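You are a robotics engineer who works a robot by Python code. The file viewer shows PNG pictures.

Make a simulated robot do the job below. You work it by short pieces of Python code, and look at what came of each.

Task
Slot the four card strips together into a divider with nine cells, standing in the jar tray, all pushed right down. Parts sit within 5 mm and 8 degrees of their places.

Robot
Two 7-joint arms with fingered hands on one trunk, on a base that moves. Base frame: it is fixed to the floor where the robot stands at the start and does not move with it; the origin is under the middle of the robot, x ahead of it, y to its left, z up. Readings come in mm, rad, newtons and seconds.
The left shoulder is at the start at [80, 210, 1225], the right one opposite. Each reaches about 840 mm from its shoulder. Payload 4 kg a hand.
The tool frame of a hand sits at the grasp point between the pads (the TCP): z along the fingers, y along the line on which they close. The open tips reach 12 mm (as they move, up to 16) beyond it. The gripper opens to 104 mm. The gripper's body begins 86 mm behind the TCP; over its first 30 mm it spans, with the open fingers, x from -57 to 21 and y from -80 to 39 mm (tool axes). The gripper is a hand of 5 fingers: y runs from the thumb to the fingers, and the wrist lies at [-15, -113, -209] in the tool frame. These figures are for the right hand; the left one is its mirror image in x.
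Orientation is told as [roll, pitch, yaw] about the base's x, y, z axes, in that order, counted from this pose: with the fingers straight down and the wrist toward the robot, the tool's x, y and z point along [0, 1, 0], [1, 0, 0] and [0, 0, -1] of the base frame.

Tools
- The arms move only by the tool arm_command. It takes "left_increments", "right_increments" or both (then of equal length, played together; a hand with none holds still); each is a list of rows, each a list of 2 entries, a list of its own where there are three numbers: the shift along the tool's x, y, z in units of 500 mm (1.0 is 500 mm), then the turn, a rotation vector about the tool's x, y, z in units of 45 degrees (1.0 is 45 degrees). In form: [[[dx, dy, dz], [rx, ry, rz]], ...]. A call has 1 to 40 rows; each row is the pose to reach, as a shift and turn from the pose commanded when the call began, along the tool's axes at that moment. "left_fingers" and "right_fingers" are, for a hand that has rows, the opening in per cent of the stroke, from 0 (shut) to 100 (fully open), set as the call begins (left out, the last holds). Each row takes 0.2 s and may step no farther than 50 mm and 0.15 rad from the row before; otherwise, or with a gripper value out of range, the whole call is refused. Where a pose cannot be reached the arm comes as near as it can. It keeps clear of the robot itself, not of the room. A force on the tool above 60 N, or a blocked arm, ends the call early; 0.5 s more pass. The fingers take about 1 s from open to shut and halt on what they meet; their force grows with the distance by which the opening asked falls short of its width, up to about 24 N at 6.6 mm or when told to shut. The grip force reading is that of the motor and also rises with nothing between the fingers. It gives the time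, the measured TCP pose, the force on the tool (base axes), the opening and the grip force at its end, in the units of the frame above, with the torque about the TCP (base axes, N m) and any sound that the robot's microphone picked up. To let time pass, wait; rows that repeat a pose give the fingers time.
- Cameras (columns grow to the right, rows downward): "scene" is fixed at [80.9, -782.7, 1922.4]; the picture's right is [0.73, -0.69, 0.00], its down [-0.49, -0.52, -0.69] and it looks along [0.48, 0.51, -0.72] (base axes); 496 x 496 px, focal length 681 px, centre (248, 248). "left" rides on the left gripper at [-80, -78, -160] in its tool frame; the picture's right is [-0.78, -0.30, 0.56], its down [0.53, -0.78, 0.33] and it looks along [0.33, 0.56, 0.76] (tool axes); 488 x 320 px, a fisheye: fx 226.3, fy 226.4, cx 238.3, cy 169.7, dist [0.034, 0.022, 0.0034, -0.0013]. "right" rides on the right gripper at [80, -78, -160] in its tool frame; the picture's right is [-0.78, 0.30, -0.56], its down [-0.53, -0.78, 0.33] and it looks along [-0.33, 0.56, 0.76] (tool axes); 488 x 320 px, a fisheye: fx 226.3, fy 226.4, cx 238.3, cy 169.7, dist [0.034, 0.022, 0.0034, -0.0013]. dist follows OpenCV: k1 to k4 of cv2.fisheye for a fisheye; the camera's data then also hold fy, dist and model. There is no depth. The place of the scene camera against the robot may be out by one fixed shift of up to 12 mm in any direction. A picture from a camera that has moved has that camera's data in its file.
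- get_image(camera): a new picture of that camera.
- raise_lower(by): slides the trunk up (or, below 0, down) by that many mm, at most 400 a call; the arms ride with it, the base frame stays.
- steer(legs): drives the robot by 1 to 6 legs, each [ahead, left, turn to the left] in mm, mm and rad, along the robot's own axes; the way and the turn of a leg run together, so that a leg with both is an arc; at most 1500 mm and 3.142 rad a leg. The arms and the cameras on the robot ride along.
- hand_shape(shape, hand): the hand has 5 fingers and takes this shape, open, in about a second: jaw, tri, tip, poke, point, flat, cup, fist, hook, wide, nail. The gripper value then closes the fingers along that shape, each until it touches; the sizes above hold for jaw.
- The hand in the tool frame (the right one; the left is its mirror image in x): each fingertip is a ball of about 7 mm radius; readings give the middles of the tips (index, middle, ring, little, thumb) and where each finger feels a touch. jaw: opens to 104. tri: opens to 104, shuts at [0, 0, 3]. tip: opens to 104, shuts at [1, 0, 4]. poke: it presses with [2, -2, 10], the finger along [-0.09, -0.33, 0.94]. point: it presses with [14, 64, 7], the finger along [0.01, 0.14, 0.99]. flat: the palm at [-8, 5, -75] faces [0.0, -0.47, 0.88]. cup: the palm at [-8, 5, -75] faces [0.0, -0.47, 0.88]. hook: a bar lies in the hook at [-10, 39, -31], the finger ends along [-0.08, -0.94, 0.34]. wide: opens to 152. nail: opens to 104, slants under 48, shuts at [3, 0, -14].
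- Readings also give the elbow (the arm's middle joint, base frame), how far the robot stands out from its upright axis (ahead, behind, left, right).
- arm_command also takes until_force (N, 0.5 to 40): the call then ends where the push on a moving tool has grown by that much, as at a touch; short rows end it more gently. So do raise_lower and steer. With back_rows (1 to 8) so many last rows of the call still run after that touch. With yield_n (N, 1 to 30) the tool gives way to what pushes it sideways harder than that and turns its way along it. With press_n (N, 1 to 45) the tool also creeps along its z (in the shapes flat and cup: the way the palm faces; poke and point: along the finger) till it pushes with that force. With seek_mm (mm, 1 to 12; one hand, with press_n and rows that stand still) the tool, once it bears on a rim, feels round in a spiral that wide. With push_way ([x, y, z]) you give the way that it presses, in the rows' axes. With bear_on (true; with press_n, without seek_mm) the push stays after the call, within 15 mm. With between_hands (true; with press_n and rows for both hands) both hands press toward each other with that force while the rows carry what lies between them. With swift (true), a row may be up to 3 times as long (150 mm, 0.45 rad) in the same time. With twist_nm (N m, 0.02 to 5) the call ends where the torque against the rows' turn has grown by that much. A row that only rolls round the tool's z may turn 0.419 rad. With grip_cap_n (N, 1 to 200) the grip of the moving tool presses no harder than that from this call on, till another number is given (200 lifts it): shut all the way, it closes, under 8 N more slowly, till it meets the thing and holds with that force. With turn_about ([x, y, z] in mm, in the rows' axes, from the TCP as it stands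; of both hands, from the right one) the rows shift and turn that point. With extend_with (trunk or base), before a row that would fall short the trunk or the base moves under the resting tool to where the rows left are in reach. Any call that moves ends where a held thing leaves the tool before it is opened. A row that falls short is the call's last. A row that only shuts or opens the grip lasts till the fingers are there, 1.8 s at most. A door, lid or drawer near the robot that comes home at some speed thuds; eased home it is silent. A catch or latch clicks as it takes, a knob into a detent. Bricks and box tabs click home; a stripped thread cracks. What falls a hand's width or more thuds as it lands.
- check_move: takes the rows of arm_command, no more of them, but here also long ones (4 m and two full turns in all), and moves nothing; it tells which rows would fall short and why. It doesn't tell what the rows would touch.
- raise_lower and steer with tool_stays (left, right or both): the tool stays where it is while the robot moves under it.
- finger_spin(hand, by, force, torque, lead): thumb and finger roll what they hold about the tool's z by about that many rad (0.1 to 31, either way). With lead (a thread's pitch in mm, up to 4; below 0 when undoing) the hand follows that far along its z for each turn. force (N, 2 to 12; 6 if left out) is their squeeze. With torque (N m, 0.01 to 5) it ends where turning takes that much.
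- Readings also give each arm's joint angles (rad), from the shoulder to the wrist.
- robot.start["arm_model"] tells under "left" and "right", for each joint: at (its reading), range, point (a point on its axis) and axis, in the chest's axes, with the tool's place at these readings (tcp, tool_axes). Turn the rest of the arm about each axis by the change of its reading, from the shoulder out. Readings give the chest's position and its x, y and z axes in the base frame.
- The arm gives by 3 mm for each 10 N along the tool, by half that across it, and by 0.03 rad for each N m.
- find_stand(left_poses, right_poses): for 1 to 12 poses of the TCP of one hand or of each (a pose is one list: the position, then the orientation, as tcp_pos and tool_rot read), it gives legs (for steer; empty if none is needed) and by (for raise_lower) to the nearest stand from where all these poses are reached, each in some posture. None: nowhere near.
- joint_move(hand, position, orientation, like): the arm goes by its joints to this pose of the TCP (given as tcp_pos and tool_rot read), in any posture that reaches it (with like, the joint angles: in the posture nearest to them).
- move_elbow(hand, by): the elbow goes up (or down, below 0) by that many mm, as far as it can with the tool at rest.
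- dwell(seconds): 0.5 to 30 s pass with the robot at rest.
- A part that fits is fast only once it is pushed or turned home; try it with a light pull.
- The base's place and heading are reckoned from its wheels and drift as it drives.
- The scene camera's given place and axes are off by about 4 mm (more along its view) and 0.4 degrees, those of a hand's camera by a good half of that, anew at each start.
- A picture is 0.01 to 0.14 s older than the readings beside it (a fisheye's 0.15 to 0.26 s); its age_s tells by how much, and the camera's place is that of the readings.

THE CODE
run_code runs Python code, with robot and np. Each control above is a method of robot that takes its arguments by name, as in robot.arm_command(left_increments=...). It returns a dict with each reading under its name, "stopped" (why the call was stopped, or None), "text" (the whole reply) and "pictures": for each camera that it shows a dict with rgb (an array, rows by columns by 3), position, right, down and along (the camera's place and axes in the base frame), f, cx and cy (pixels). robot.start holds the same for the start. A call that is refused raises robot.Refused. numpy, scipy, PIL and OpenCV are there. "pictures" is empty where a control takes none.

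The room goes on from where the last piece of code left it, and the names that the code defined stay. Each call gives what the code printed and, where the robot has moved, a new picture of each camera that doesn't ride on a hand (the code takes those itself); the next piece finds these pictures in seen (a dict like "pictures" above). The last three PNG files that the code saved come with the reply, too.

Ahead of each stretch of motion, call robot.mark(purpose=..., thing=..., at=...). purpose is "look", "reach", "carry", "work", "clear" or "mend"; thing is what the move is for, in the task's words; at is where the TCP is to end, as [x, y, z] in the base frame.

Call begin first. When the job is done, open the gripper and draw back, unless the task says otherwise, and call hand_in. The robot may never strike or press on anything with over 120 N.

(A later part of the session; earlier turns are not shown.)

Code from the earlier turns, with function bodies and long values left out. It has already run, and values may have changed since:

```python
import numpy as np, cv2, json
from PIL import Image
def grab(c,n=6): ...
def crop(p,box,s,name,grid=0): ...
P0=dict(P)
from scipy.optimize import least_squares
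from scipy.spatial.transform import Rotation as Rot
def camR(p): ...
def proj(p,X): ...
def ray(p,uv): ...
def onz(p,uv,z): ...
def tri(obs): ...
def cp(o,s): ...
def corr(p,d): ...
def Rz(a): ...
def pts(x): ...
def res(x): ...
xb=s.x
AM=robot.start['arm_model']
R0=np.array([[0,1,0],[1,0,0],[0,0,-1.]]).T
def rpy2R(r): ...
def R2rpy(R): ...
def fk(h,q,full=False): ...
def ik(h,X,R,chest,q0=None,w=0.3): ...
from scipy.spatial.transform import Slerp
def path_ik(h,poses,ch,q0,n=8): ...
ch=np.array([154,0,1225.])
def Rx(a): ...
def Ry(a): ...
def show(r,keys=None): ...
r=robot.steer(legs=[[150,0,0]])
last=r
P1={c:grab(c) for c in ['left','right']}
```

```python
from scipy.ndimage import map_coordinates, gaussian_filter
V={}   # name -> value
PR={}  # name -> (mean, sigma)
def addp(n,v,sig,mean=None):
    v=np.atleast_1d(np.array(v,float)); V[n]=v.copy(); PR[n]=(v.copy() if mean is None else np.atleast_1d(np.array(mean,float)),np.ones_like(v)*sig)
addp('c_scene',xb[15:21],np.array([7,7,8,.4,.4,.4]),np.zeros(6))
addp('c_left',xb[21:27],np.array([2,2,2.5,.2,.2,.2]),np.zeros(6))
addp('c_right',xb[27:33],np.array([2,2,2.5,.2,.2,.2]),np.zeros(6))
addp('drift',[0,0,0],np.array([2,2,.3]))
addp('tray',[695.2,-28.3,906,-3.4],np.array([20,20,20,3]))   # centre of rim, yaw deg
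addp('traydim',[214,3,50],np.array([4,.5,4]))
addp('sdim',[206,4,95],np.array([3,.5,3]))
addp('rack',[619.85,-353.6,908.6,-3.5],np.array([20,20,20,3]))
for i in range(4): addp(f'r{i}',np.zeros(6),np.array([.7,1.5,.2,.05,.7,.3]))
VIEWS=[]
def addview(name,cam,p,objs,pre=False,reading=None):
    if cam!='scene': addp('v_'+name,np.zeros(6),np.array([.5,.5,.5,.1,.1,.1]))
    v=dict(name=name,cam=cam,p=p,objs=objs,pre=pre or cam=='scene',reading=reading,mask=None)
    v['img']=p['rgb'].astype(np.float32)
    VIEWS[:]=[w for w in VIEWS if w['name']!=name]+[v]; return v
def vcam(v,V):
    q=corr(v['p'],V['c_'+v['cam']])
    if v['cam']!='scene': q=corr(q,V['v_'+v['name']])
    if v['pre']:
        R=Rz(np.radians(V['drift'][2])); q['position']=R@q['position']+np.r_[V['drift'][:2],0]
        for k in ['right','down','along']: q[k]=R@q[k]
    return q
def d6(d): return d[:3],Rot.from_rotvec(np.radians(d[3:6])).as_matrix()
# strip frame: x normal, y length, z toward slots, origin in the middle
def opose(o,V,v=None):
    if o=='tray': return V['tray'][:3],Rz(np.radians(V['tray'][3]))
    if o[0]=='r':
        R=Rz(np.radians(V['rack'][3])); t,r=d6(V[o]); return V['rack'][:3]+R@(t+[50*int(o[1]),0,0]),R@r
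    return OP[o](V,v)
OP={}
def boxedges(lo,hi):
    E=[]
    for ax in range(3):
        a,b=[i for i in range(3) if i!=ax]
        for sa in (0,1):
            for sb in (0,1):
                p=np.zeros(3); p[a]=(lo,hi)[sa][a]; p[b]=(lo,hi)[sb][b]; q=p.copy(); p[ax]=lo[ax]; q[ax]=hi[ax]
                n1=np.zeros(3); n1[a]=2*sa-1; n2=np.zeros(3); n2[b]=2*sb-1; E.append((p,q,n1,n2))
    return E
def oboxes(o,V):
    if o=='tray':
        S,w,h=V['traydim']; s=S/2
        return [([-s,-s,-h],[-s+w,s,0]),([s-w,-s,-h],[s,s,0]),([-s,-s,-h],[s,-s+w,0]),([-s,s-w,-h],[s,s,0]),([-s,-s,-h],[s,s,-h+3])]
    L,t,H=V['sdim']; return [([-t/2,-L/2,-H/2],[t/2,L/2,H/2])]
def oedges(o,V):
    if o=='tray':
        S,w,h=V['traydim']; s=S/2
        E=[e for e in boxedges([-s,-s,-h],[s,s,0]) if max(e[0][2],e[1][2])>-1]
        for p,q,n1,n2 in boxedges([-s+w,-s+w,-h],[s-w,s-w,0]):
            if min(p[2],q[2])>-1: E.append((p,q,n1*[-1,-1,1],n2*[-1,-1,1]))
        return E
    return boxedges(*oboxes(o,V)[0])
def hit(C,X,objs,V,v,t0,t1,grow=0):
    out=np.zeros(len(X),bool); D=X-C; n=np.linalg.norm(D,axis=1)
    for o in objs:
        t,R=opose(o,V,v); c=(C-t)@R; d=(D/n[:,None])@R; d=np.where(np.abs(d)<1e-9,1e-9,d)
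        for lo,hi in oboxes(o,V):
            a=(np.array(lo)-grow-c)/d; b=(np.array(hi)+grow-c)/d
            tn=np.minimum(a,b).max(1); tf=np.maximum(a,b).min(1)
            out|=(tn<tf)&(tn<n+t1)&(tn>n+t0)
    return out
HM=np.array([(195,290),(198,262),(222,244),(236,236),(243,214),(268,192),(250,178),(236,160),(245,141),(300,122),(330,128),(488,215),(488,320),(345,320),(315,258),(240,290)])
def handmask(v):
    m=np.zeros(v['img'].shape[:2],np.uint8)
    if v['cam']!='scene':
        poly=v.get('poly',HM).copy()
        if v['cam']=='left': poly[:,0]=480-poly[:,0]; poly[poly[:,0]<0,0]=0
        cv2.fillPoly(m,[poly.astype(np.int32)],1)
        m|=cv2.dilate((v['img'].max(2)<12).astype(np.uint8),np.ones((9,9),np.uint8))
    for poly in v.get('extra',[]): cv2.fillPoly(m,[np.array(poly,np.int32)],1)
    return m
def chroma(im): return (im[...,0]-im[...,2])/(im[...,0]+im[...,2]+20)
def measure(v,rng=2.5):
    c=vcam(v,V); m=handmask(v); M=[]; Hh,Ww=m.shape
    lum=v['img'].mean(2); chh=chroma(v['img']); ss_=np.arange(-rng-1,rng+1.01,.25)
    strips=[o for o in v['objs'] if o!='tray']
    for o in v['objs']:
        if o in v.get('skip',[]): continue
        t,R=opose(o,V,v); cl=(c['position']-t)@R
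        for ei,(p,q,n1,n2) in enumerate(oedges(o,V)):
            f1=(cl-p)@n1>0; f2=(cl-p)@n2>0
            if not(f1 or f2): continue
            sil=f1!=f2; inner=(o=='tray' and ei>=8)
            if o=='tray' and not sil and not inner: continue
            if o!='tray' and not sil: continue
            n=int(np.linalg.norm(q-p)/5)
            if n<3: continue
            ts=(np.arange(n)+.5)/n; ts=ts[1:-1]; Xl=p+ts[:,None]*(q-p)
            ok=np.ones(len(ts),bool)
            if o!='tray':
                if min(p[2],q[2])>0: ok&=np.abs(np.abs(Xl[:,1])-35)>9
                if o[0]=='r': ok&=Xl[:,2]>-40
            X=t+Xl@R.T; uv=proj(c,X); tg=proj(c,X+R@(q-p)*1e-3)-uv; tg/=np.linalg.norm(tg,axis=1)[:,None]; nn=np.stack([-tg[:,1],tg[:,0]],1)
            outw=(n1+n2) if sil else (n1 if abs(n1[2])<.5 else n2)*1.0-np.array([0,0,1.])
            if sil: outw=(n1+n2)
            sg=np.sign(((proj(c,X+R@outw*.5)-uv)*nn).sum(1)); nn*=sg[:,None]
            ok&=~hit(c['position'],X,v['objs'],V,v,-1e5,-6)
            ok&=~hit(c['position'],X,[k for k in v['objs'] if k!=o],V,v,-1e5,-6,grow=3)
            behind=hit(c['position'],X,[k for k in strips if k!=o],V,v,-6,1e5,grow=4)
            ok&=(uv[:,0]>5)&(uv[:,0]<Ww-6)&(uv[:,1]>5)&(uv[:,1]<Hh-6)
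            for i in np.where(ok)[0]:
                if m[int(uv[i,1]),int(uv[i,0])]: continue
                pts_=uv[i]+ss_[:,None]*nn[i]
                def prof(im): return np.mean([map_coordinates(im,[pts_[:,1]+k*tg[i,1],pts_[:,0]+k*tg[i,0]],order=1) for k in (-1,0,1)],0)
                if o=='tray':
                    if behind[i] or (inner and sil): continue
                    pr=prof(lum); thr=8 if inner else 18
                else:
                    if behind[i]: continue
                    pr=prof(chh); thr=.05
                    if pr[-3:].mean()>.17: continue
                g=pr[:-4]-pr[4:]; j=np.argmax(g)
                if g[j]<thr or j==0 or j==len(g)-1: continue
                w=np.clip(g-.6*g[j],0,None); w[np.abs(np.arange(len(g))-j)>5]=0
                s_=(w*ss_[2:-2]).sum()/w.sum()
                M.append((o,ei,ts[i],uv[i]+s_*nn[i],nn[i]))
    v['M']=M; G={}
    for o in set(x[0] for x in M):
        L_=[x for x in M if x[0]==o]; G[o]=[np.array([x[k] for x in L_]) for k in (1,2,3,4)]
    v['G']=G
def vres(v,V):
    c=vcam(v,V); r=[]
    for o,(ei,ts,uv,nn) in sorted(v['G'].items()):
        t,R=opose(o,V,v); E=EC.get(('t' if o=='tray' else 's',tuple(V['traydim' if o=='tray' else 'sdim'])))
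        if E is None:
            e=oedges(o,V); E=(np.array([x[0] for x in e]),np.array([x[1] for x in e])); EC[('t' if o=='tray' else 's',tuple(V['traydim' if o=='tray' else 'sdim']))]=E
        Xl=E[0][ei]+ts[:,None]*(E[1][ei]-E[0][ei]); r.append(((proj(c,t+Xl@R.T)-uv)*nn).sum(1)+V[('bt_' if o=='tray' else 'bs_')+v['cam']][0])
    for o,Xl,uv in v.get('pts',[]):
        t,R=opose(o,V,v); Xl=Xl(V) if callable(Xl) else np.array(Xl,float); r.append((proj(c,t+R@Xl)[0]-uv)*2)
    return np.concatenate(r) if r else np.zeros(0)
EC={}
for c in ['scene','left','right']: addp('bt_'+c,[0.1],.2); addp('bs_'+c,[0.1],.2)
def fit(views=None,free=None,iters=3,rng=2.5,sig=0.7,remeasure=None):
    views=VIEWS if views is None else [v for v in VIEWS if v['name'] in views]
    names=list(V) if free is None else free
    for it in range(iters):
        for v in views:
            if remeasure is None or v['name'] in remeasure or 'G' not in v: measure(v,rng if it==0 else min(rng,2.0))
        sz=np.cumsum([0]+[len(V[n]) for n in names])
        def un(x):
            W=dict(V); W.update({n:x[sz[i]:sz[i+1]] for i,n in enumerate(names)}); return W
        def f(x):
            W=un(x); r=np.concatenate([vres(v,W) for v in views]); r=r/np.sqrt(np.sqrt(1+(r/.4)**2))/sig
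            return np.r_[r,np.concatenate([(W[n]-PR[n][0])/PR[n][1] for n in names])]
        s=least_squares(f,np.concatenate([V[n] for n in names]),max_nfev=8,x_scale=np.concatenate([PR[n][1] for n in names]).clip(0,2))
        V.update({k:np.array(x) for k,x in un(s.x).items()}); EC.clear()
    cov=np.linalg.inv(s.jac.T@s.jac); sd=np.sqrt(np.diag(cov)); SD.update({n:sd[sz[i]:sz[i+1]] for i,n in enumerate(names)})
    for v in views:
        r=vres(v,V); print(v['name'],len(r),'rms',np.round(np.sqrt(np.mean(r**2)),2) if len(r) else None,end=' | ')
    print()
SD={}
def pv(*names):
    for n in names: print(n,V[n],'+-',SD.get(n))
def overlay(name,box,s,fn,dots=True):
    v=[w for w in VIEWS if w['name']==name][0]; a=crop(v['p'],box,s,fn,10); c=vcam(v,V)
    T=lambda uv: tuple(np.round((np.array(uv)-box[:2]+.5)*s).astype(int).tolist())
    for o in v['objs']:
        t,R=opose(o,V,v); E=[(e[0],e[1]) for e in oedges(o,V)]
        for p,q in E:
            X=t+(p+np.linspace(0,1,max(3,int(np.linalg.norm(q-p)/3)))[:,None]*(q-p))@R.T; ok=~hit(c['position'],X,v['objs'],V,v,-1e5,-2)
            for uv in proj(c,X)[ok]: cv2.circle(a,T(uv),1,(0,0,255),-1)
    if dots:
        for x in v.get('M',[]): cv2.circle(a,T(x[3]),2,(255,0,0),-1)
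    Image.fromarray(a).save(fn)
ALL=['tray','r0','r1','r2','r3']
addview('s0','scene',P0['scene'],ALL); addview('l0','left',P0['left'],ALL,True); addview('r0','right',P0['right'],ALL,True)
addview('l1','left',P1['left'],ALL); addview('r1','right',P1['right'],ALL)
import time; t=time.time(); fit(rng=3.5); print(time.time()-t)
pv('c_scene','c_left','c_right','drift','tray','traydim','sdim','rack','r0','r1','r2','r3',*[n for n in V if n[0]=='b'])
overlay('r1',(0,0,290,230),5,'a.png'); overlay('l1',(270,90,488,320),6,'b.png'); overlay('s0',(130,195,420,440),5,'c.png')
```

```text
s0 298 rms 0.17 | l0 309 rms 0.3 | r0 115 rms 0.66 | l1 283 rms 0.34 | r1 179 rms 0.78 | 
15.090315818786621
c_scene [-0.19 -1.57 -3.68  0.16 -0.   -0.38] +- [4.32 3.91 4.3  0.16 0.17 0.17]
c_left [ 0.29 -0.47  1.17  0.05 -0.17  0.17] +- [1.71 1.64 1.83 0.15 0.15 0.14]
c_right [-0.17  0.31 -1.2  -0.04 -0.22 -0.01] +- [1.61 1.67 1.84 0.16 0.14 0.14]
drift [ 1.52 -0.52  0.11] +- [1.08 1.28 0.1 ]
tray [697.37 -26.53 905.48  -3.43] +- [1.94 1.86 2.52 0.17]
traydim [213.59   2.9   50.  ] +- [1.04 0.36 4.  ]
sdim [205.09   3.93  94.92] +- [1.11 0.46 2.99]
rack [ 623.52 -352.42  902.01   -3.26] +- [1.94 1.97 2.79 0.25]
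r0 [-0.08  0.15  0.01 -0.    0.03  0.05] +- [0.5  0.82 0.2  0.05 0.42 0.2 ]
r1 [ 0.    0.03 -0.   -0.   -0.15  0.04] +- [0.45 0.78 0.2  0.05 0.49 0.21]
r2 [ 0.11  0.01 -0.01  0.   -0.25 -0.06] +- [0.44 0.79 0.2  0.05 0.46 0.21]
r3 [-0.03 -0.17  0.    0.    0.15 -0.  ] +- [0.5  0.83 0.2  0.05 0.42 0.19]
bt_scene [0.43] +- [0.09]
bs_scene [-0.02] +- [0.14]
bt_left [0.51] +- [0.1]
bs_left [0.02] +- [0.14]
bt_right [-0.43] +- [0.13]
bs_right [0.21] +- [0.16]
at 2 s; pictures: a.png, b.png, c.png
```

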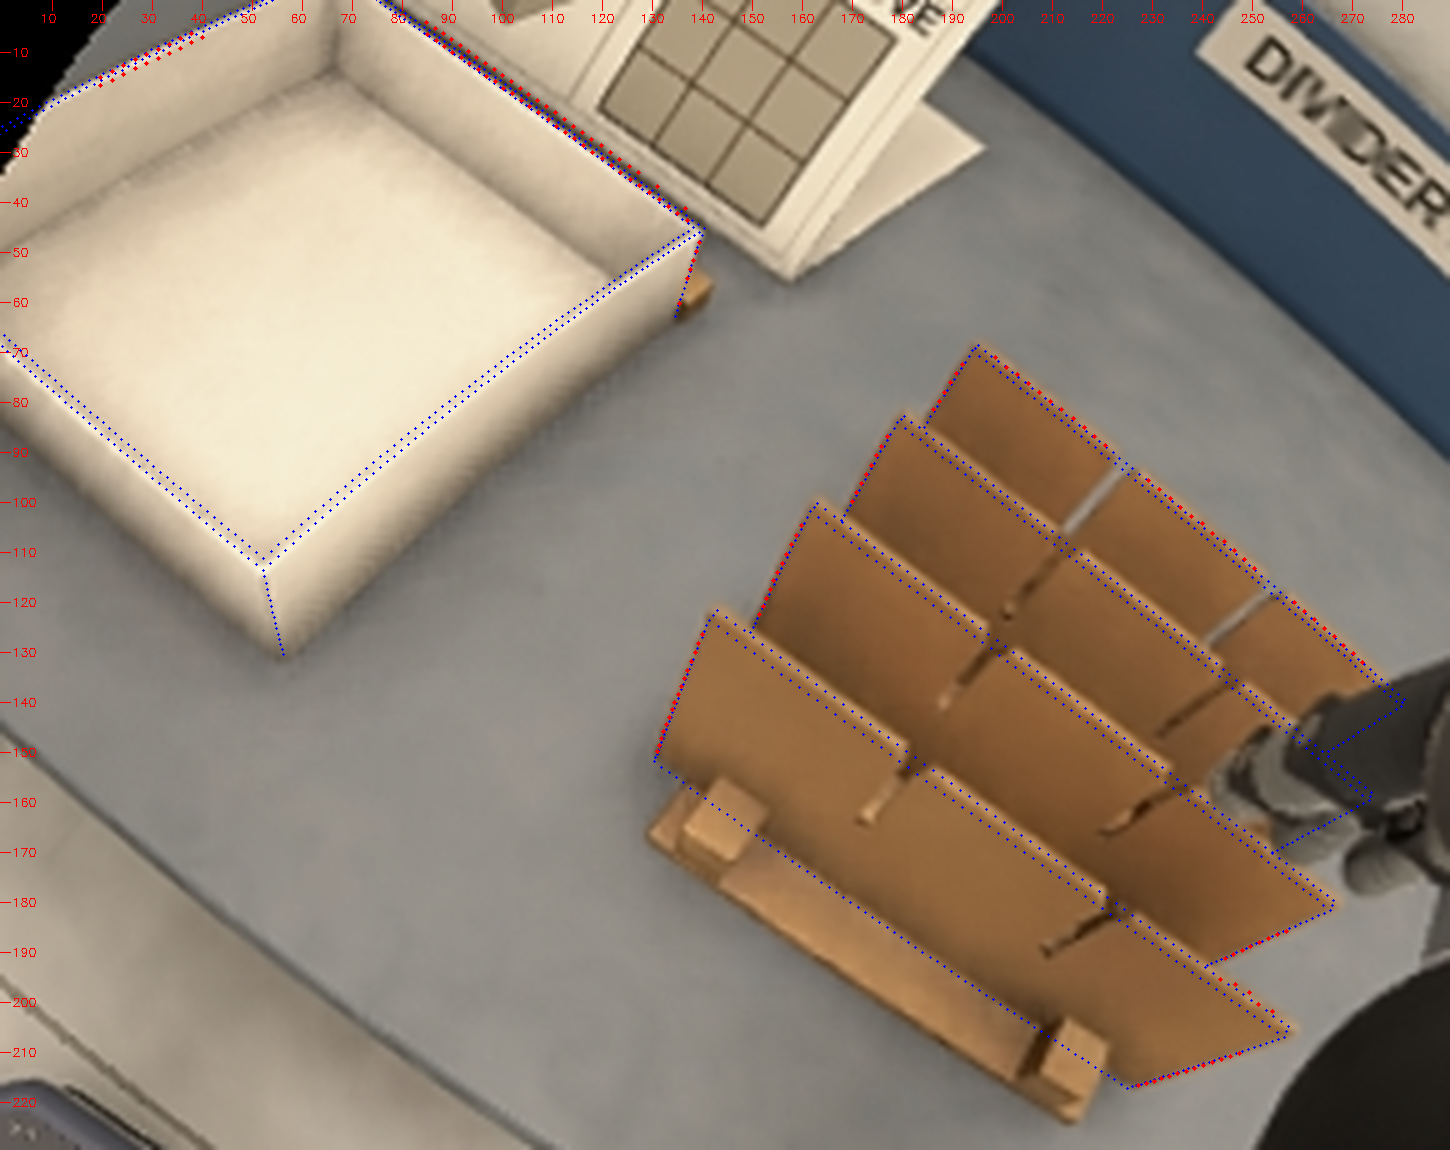

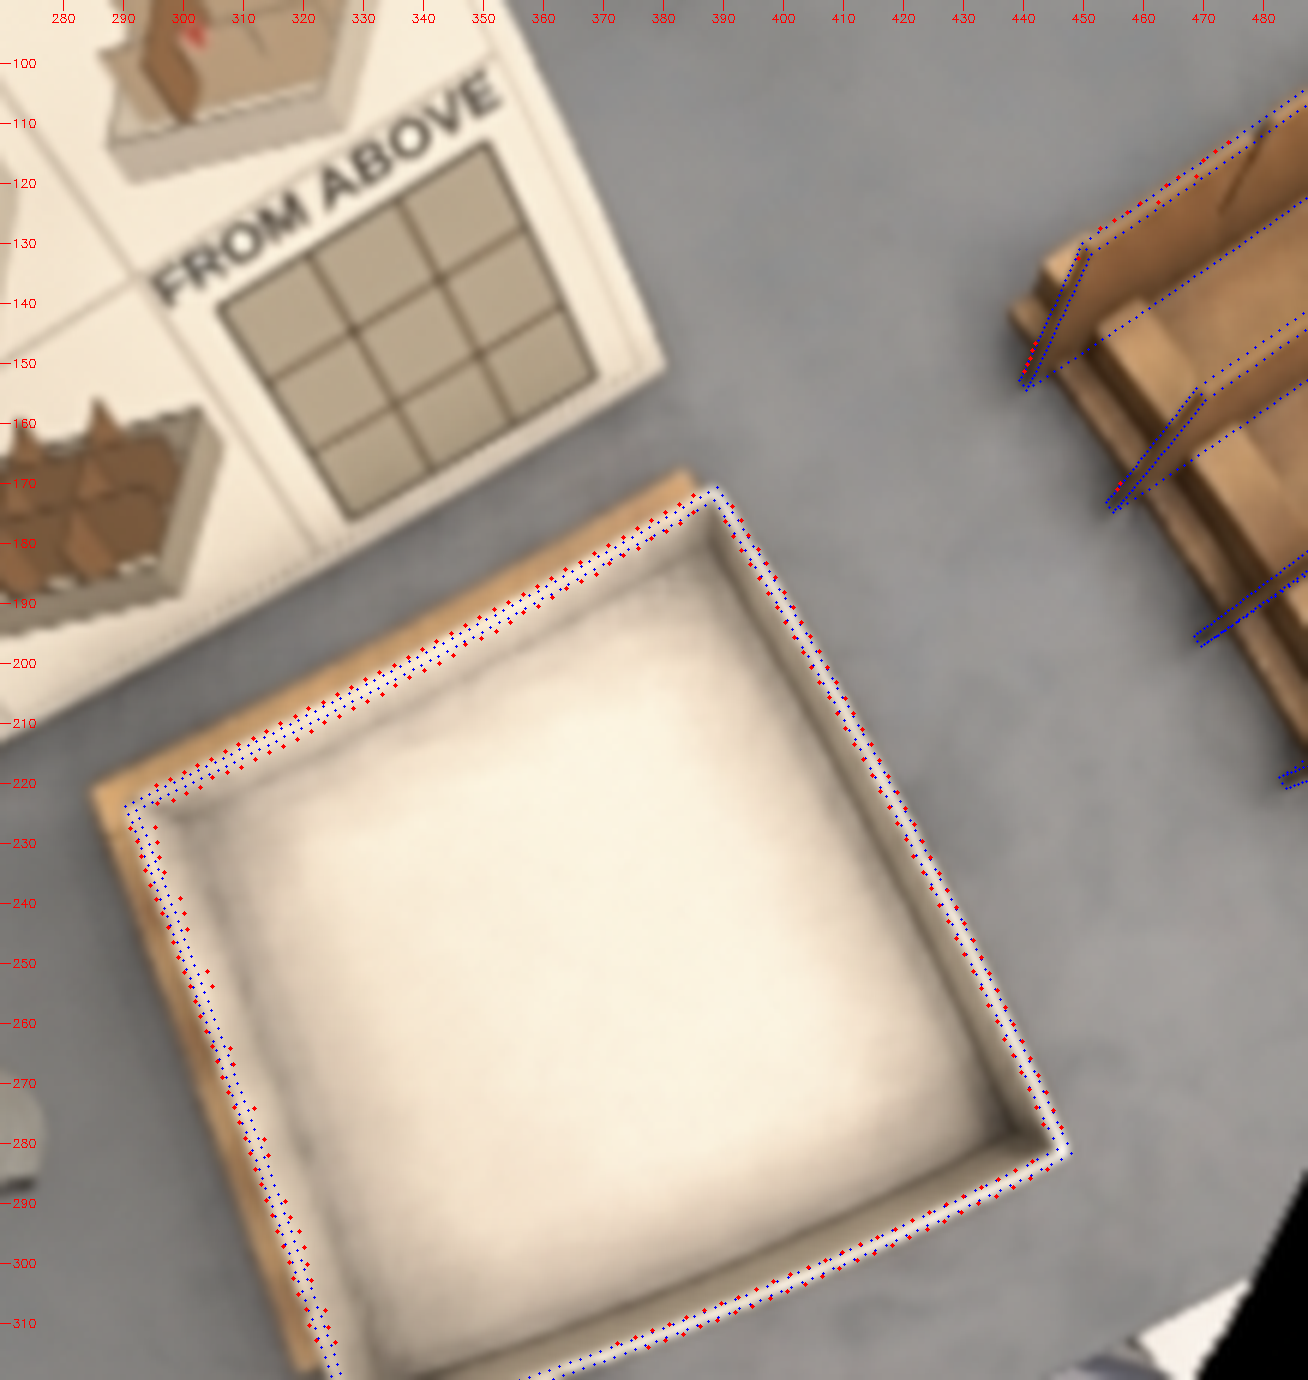

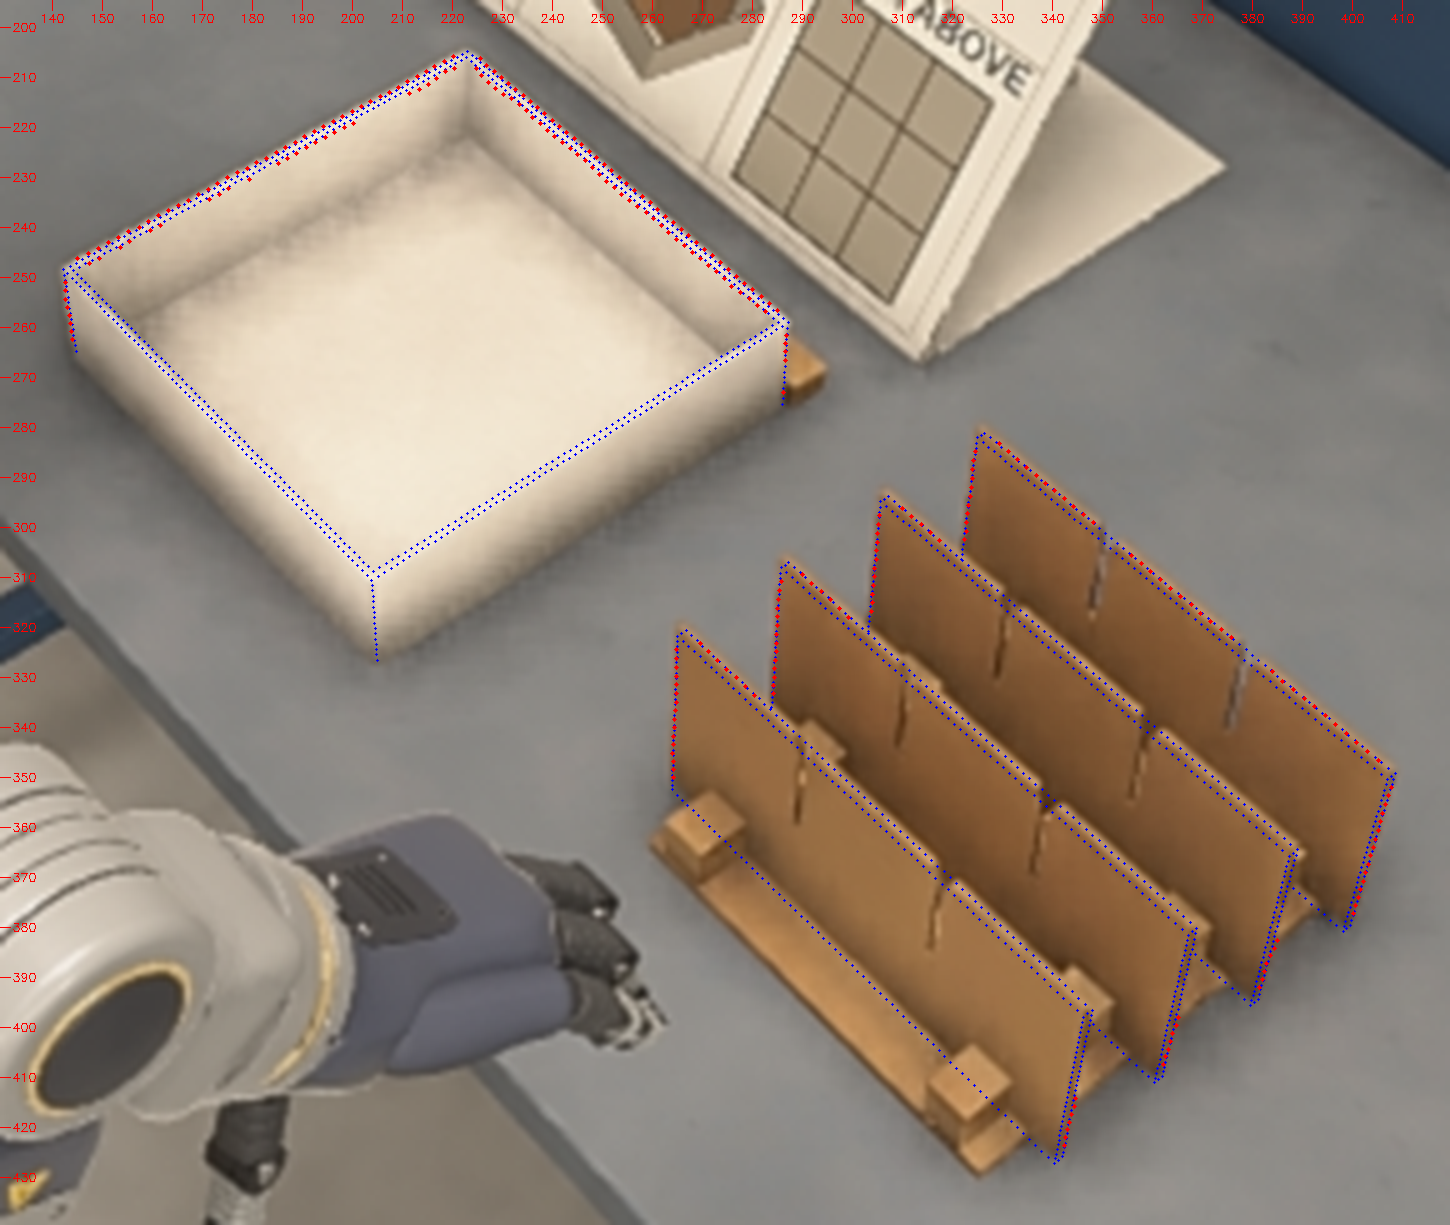

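```python
def pose(h,r=None):
    r=r or last; return np.array(r[h+'_tcp_pos'],float),rpy2R(r[h+'_tool_rot'])
def curve(way,blend=30):
    # dense polyline through waypoints with rounded corners; returns list of (X,R)
    Xs=[np.array(w[0],float) for w in way]; Rs=Rot.from_matrix([w[1] for w in way])
    seg=[max(np.linalg.norm(b-a),330*(Rs[i].inv()*Rs[i+1]).magnitude(),1e-3) for i,(a,b) in enumerate(zip(Xs[:-1],Xs[1:]))]
    S=np.r_[0,np.cumsum(seg)]; sl=Slerp(S,Rs); Xs=np.array(Xs)
    def at(s):
        b=min(blend,s,S[-1]-s); u=np.clip(s+np.linspace(-b,b,9),0,S[-1])
        X=np.array([np.interp(u,S,Xs[:,k]) for k in range(3)]).mean(1)
        return X,sl(u).mean().as_matrix()
    return at,S[-1]
def ease(n):
    if n<=2: return np.arange(1,n+1)/n
    w=np.minimum(1,np.minimum(np.arange(n)+.8,n-np.arange(n)-.4)/2.2); return np.cumsum(w)/w.sum()
def torows(h,poses):
    X0,Rr=pose(h)
    return [[((X-X0)@Rr/500).tolist(),(Rot.from_matrix(Rr.T@R).as_rotvec()/(np.pi/4)).tolist()] for X,R in poses]
def plan(left=None,right=None,step=42,blend=30,hold=0,nmin=1):
    C={h:curve([pose(h)]+list(w),blend) for h,w in (('left',left),('right',right)) if w is not None}
    Lm=max(c[1] for c in C.values()); n=nmin
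    while np.diff(np.r_[0,ease(n)]).max()*Lm>step: n+=1
    e=list(ease(n))+[1]*hold
    return {h+'_increments':torows(h,[at(min(x*L,L)) for x in e]) for h,(at,L) in C.items()}
KEYS=['time','tcp_pos','tool_rot','wrist_','gripper_','touch','sound','short','feel']
def go(left=None,right=None,step=42,blend=30,hold=0,nmin=1,quiet=False,**kw):
    global last
    a=plan(left,right,step,blend,hold,nmin); r=robot.arm_command(**a,**kw); last=r
    hs=[h for h,w in (('left',left),('right',right)) if w is not None]
    print('stopped:',r['stopped'])
    for l in r['text'].split('\n'):
        if l.startswith(('trunk','robot x','stands','chest axes')): continue
        if l.startswith(('left_','right_')) and (not l.startswith(tuple(hs)) or '_shape' in l): continue
        if not quiet or 'joint' not in l: print(l)
    return r
def check(left=None,right=None,**k):
    print(robot.check_move(**plan(left,right,**k))['text'])
yr=np.radians(-3.4)
Lwait=([740,240,1020],rpy2R([0,0,-np.pi/2]))
wl=[([750,150,1130],rpy2R([0,0,-.8])),Lwait]
wr=[([605,-356,1020],rpy2R([0,0,yr*.8])),([622,-353,982],rpy2R([0,0,yr]))]
check(wl,wr)
```

```text
every row is in reach
left fingertips at the last pose, as now bent (base frame): [[731.0, 184.0, 1019.0], [748.0, 183.0, 1018.0], [765.0, 182.0, 1022.0], [780.0, 185.0, 1041.0], [737.0, 301.0, 1020.0]]
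right fingertips at the last pose, as now bent (base frame): [[678.0, -350.0, 981.0], [678.0, -367.0, 980.0], [677.0, -384.0, 984.0], [674.0, -398.0, 1003.0], [561.0, -349.0, 982.0]]
at 2 s; pictures: scene
```

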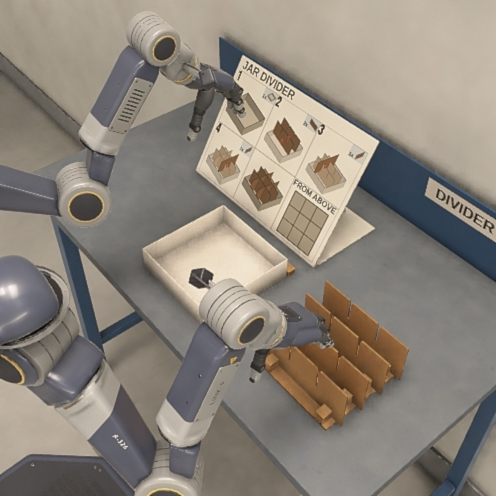

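```python
wr=[([605,-350,1020],rpy2R([0,0,yr*.8])),([622.5,-345,982],rpy2R([0,0,yr]))]
robot.mark(purpose='reach',thing='first card strip',at=[622,-345,982])
go(wl,wr,right_fingers=22,left_fingers=40)
P2={c:grab(c) for c in ['left','right','scene']}
for c in ['left','right']: crop(P2[c],(0,0,488,320),3,f'{c}2.png',20)
crop(P2['scene'],(230,250,420,440),7,'c.png',10)
```

```text
stopped: None
time_s: 6.1
left_tcp_pos: [736.8, 242.4, 1021.5]
left_tool_rot: [-0.002, 0.002, -1.566]
left_wrist_force: [-0.4, 0.0, -0.4]
left_wrist_torque: [0.02, 0.02, 0.01]
left_gripper_width: 41.8
left_gripper_force: 0.1
left_fingertips: [[-5.8, 27.2, 3.8], [10.5, 28.4, 4.3], [27.3, 28.7, -0.1], [42.9, 30.4, -12.3], [-0.5, -29.3, 3.0]]
left_joint angles: [0.326, 1.199, -0.126, 0.784, 0.84, -2.025, -1.487]
left_elbow: [488.9, 298.9, 1094.5]
right_tcp_pos: [620.8, -344.5, 984.8]
right_tool_rot: [0.002, -0.001, -0.06]
right_wrist_force: [0.5, 0.3, -0.2]
right_wrist_torque: [0.03, 0.01, 0.0]
right_gripper_width: 22.8
right_gripper_force: 0.0
right_fingertips: [[6.0, 18.0, 3.9], [-11.2, 18.9, 3.7], [-27.4, 19.5, 0.3], [-42.3, 20.6, -12.7], [-0.2, -20.1, 2.8]]
right_joint angles: [1.087, 0.66, -0.775, 1.922, 0.576, -1.674, 0.066]
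right_elbow: [294.1, -370.7, 977.4]
left joints allow a turn about the tool's z of: [0.524, -3.84]
right joints allow a turn about the tool's z of: [0.873, -3.316]
chest position: [152.0, -1.3, 1223.0]
at 6 s; pictures: scene, left2.png, right2.png, c.png
```

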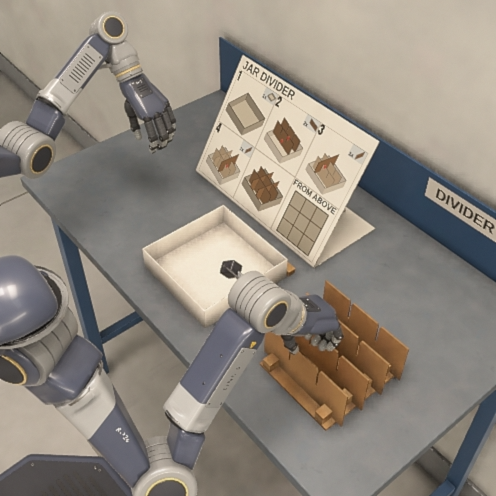

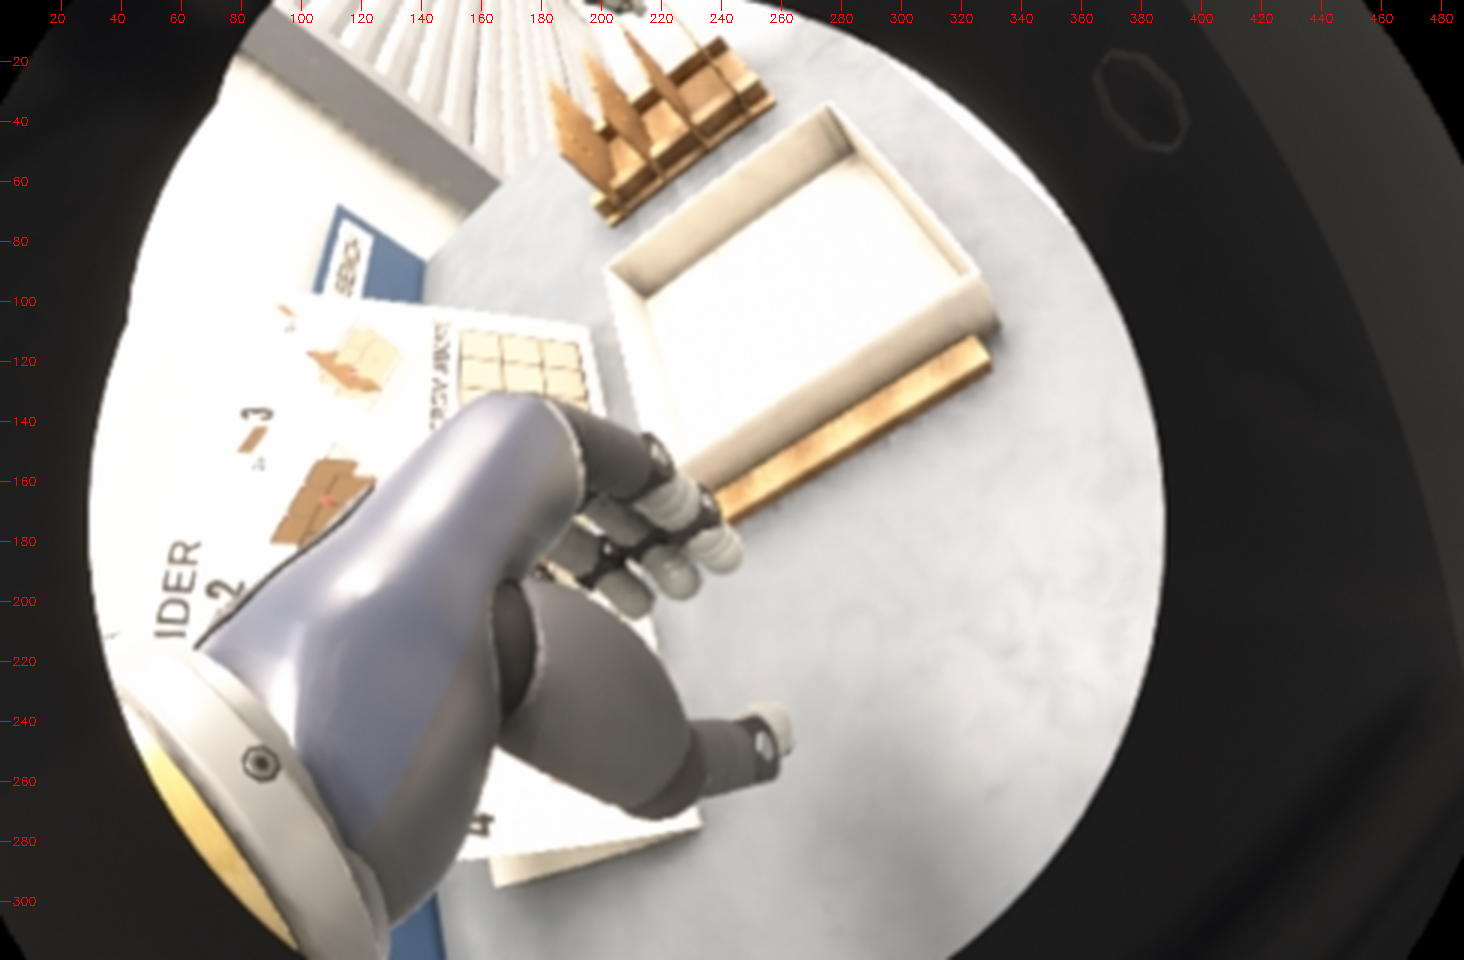

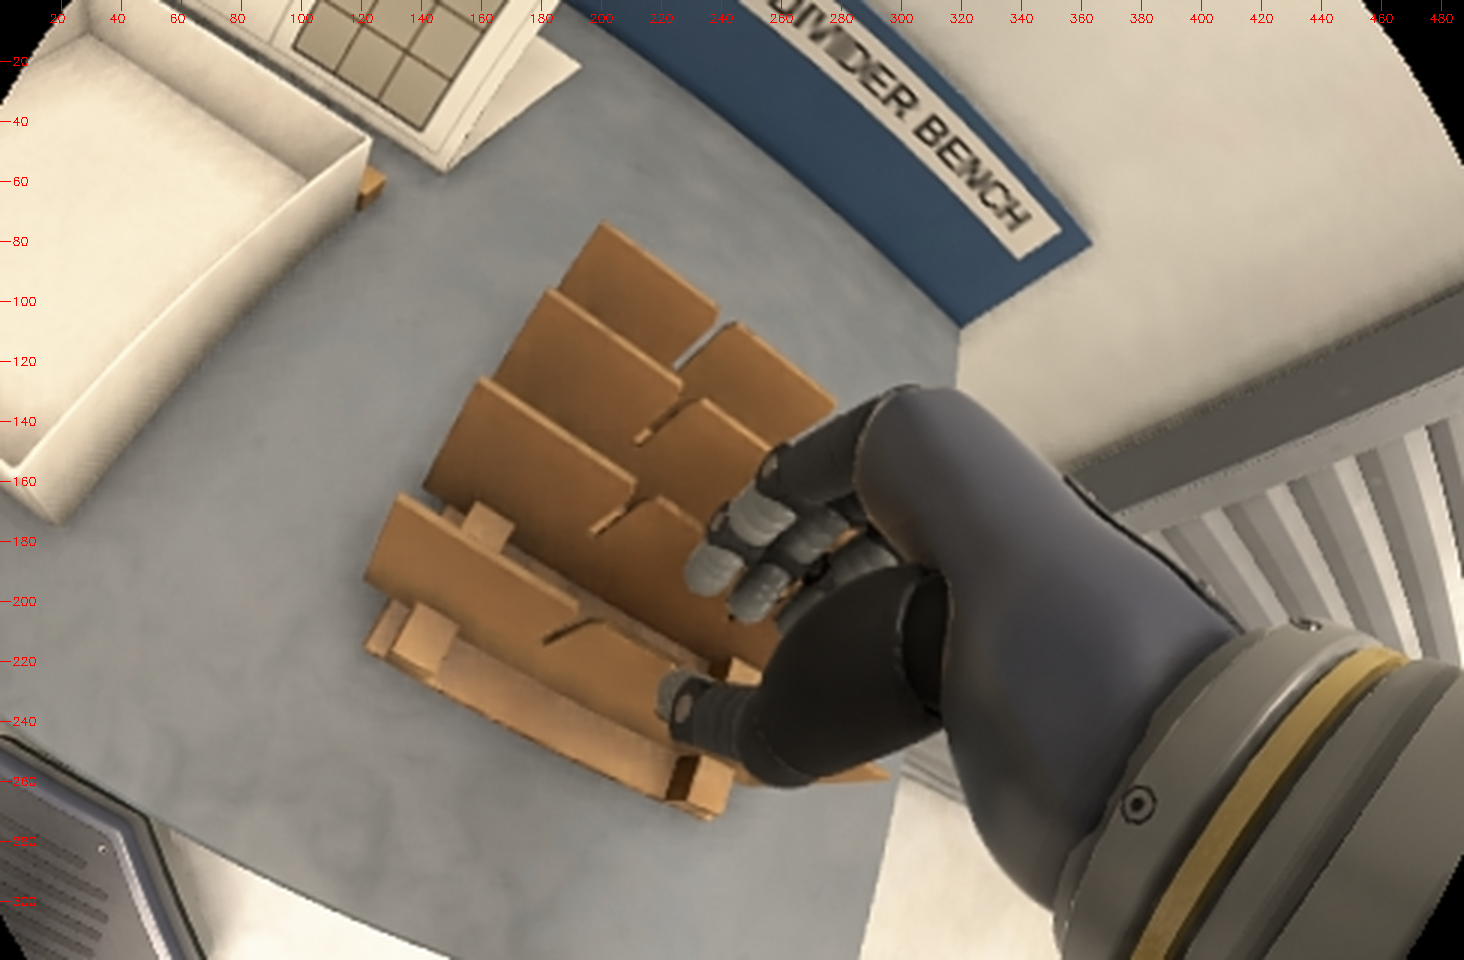

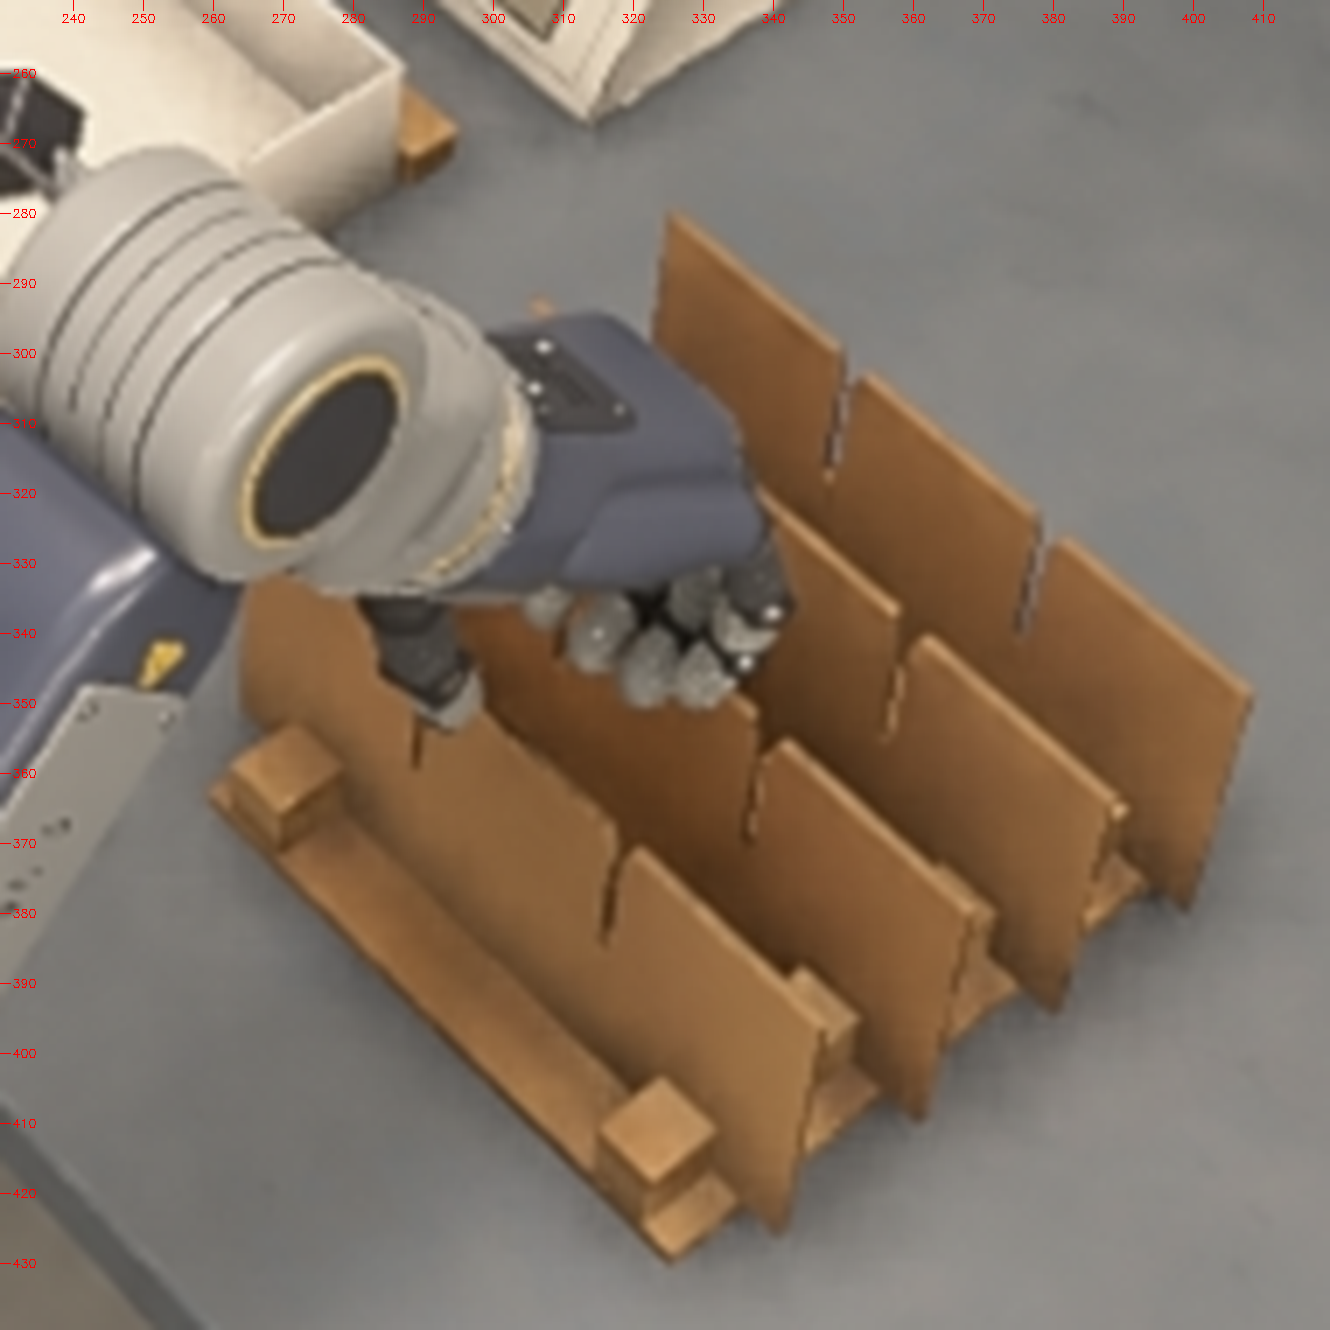

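```python
def oedges(o,V):
    if o=='tray':
        S,w,h=V['traydim']; s=S/2
        E=[e for e in boxedges([-s,-s,-h],[s,s,0]) if max(e[0][2],e[1][2])>-1]
        for p,q,n1,n2 in boxedges([-s+w,-s+w,-h],[s-w,s-w,0]):
            if min(p[2],q[2])>-1: E.append((p,q,n1*[-1,-1,1],n2*[-1,-1,1]))
        return E
    L,t,H=V['sdim']; E=boxedges(*oboxes(o,V)[0]); z=np.array([0,0,1.])
    E.append((np.array([0,-L/2,H/2]),np.array([0,L/2,H/2]),z,z))      # 12: middle of slotted edge
    E.append((np.array([0,-L/2,-H/2]),np.array([0,L/2,-H/2]),-z,-z))  # 13: middle of closed edge
    return E
def peak(g,ss2,thr,lo=-9,hi=9):
    gg=np.where((ss2>=lo)&(ss2<=hi),g,-1e9); j=np.argmax(gg)
    if gg[j]<thr or j==0 or j==len(g)-1 or gg[j-1]<-1e8 or gg[j+1]<-1e8: return None
    w=np.clip(g-.7*g[j],0,None); w[np.abs(np.arange(len(g))-j)>5]=0
    return (w*ss2).sum()/w.sum()
def measure(v,rng=2.5):
    c=vcam(v,V); m=handmask(v); M=[]; Hh,Ww=m.shape; img=v['img']
    lum=img@[.3,.59,.11]; chh=chroma(img); ss_=np.arange(-rng-4,rng+4.01,.25); s2=ss_[2:-2]
    strips=[o for o in v['objs'] if o!='tray']
    for o in v['objs']:
        if o in v.get('skip',[]): continue
        t,R=opose(o,V,v); cl=(c['position']-t)@R
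        for ei,(p,q,n1,n2) in enumerate(oedges(o,V)):
            f1=(cl-p)@n1>0; f2=(cl-p)@n2>0
            if not(f1 or f2): continue
            sil=f1!=f2; ridge=(o!='tray' and ei>=12)
            if o=='tray' and (not sil or ei>=8): continue
            if not sil and not ridge: continue
            n=int(np.linalg.norm(q-p)/5)
            if n<3: continue
            ts=(np.arange(n)+.5)/n; ts=ts[1:-1]; Xl=p+ts[:,None]*(q-p)
            ok=np.ones(len(ts),bool); topedge=False
            if o!='tray':
                if min(p[2],q[2])>0: ok&=np.abs(np.abs(Xl[:,1])-35)>9
                if o[0]=='r': ok&=Xl[:,2]>-35
                topedge=abs(p[2]-q[2])<1 and (R@[0,0,p[2]])[2]>20
                if ridge and not topedge: continue
            X=t+Xl@R.T; uv=proj(c,X); tg=proj(c,X+R@(q-p)*1e-3)-uv; tg/=np.linalg.norm(tg,axis=1)[:,None]; nn=np.stack([-tg[:,1],tg[:,0]],1)
            outw=np.array([1.,0,0]) if ridge else n1+n2
            dw=((proj(c,X+R@outw*2)-uv)*nn).sum(1); nn*=np.sign(dw)[:,None]; hw=np.abs(dw)
            ok&=~hit(c['position'],X,v['objs'],V,v,-1e5,-8)
            ok&=~hit(c['position'],X,[k for k in v['objs'] if k!=o],V,v,-1e5,-6,grow=3)
            behind=hit(c['position'],X,[k for k in strips if k!=o],V,v,-6,1e5,grow=4)
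            ok&=(uv[:,0]>6)&(uv[:,0]<Ww-7)&(uv[:,1]>6)&(uv[:,1]<Hh-7)
            for i in np.where(ok)[0]:
                if m[int(uv[i,1]),int(uv[i,0])]: continue
                pts_=uv[i]+ss_[:,None]*nn[i]
                def prof(im): return np.mean([map_coordinates(im,[pts_[:,1]+k*tg[i,1],pts_[:,0]+k*tg[i,0]],order=1,mode='nearest') for k in (-1,0,1)],0)
                pr=prof(lum); g=pr[:-4]-pr[4:]; s_=None
                if o=='tray':
                    if behind[i]: continue
                    if np.interp(rng+2.5,ss_,pr)>np.interp(0,ss_,pr): continue
                    s_=peak(g,s2,20,-rng,rng)
                elif ridge:
                    pr=prof(img[...,0]*.7+img[...,1]*.3); g=pr[:-4]-pr[4:]; h=max(hw[i],.9)
                    a=peak(g,s2,7,h-rng,h+rng); b=peak(-g,s2,7,-h-rng,-h+rng)
                    if a is not None and b is not None and abs((a-b)/2-h)<.7: s_=(a+b)/2
                else:
                    pc=prof(chh)
                    if behind[i] or np.interp(rng+1.5,ss_,pc)>.15 or np.interp(-rng-1,ss_,pc)<.17: continue
                    dl=np.interp(1.8,ss_,pr)-np.interp(-1.2,ss_,pr)
                    if topedge and np.interp(rng+1,ss_,pr)<190: continue
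                    s_=peak(-g,s2,7,-rng,rng)
                if s_ is not None: M.append((o,ei,ts[i],uv[i]+s_*nn[i],nn[i]))
    v['M']=M; G={}
    for o in set(x[0] for x in M):
        L_=[x for x in M if x[0]==o]; G[o]=[np.array([x[k] for x in L_]) for k in (1,2,3,4)]
    v['G']=G
def vres(v,V):
    c=vcam(v,V); r=[]
    for o,(ei,ts,uv,nn) in sorted(v['G'].items()):
        key=(o=='tray',tuple(V['traydim' if o=='tray' else 'sdim']))
        if key not in EC:
            e=oedges(o,V); EC[key]=(np.array([x[0] for x in e]),np.array([x[1] for x in e]))
        E=EC[key]; t,R=opose(o,V,v)
        Xl=E[0][ei]+ts[:,None]*(E[1][ei]-E[0][ei]); r.append(((proj(c,t+Xl@R.T)-uv)*nn).sum(1)+V[('bt_' if o=='tray' else 'bs_')+v['cam']][0]*(ei<12))
    for o,Xl,uv in v.get('pts',[]):
        t,R=opose(o,V,v); Xl=Xl(V) if callable(Xl) else np.array(Xl,float); r.append((proj(c,t+R@Xl)[0]-uv)*2)
    return np.concatenate(r) if r else np.zeros(0)
EC.clear()
for c in ['scene','left','right']: addp('bt_'+c,[0.0],.1); addp('bs_'+c,[0.0],.1)
HC=np.array([(212,225),(222,214),(224,180),(250,145),(300,122),(330,128),(488,215),(488,320),(345,320),(315,258),(250,270),(215,250)])
v=addview('r2','right',P2['right'],ALL); v['poly']=HC
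v=addview('l2','left',P2['left'],ALL); v['poly']=HC; v['skip']=['r0','r1','r2','r3']
V['rack'][2]+=3.5; V['rack'][0]-=1.5
fit(rng=3,iters=3)
pv('c_scene','c_left','c_right','drift','tray','traydim','sdim','rack','r0','r1','r2','r3',*[n for n in V if n[0] in 'bv'])
overlay('r2',(0,0,300,280),5,'a.png'); overlay('l2',(170,0,350,190),7,'b.png'); overlay('s0',(130,195,420,440),5,'c.png')
```

```text
s0 292 rms 0.14 | l0 235 rms 0.17 | r0 189 rms 0.11 | l1 148 rms 0.13 | r1 173 rms 0.23 | r2 104 rms 0.29 | l2 40 rms 0.14 | 
c_scene [-0.63 -1.17 -0.5   0.19 -0.08 -0.46] +- [3.68 3.84 3.72 0.16 0.15 0.16]
c_left [-1.37  1.22  1.57 -0.05 -0.08 -0.02] +- [1.33 1.23 1.65 0.13 0.13 0.14]
c_right [-1.25 -0.81 -1.39  0.01 -0.21  0.03] +- [1.39 1.52 1.55 0.13 0.12 0.12]
drift [ 1.56 -0.55  0.08] +- [0.9  1.26 0.1 ]
tray [696.02 -25.2  906.57  -3.29] +- [1.01 1.03 2.03 0.16]
traydim [214.39   3.    50.  ] +- [0.68 0.5  4.  ]
sdim [205.85   4.04  94.97] +- [0.82 0.46 2.99]
rack [ 622.34 -350.35  906.1    -3.29] +- [1.38 1.7  2.43 0.22]
r0 [ 0.01  0.09  0.01  0.01  0.12 -0.01] +- [0.47 0.8  0.19 0.05 0.4  0.18]
r1 [ 0.02 -0.05 -0.01  0.   -0.14  0.02] +- [0.44 0.77 0.19 0.05 0.44 0.19]
r2 [-0.06  0.02 -0.03  0.   -0.15 -0.03] +- [0.44 0.78 0.19 0.05 0.43 0.18]
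r3 [ 0.04 -0.05  0.03  0.   -0.22  0.02] +- [0.47 0.81 0.19 0.05 0.45 0.18]
bt_scene [-0.03] +- [0.09]
bs_scene [0.02] +- [0.09]
bt_left [0.1] +- [0.09]
bs_left [-0.02] +- [0.09]
bt_right [-0.05] +- [0.09]
bs_right [0.] +- [0.09]
v_l0 [0.05 0.03 0.08 0.02 0.02 0.02] +- [0.47 0.47 0.45 0.09 0.08 0.08]
v_r0 [ 0.08 -0.06  0.03 -0.03  0.01 -0.03] +- [0.47 0.47 0.47 0.08 0.08 0.08]
v_l1 [ 0.03  0.1  -0.04 -0.06  0.01 -0.  ] +- [0.46 0.47 0.45 0.09 0.09 0.08]
v_r1 [-0.23  0.49 -0.7   0.03 -0.08  0.05] +- [0.44 0.43 0.45 0.08 0.08 0.08]
v_r2 [ 0.07 -0.48  0.61  0.    0.01 -0.01] +- [0.43 0.43 0.46 0.09 0.08 0.09]
v_l2 [-0.16 -0.05  0.02  0.02 -0.05 -0.02] +- [0.49 0.49 0.48 0.1  0.09 0.1 ]
at 6 s; pictures: a.png, b.png, c.png
```

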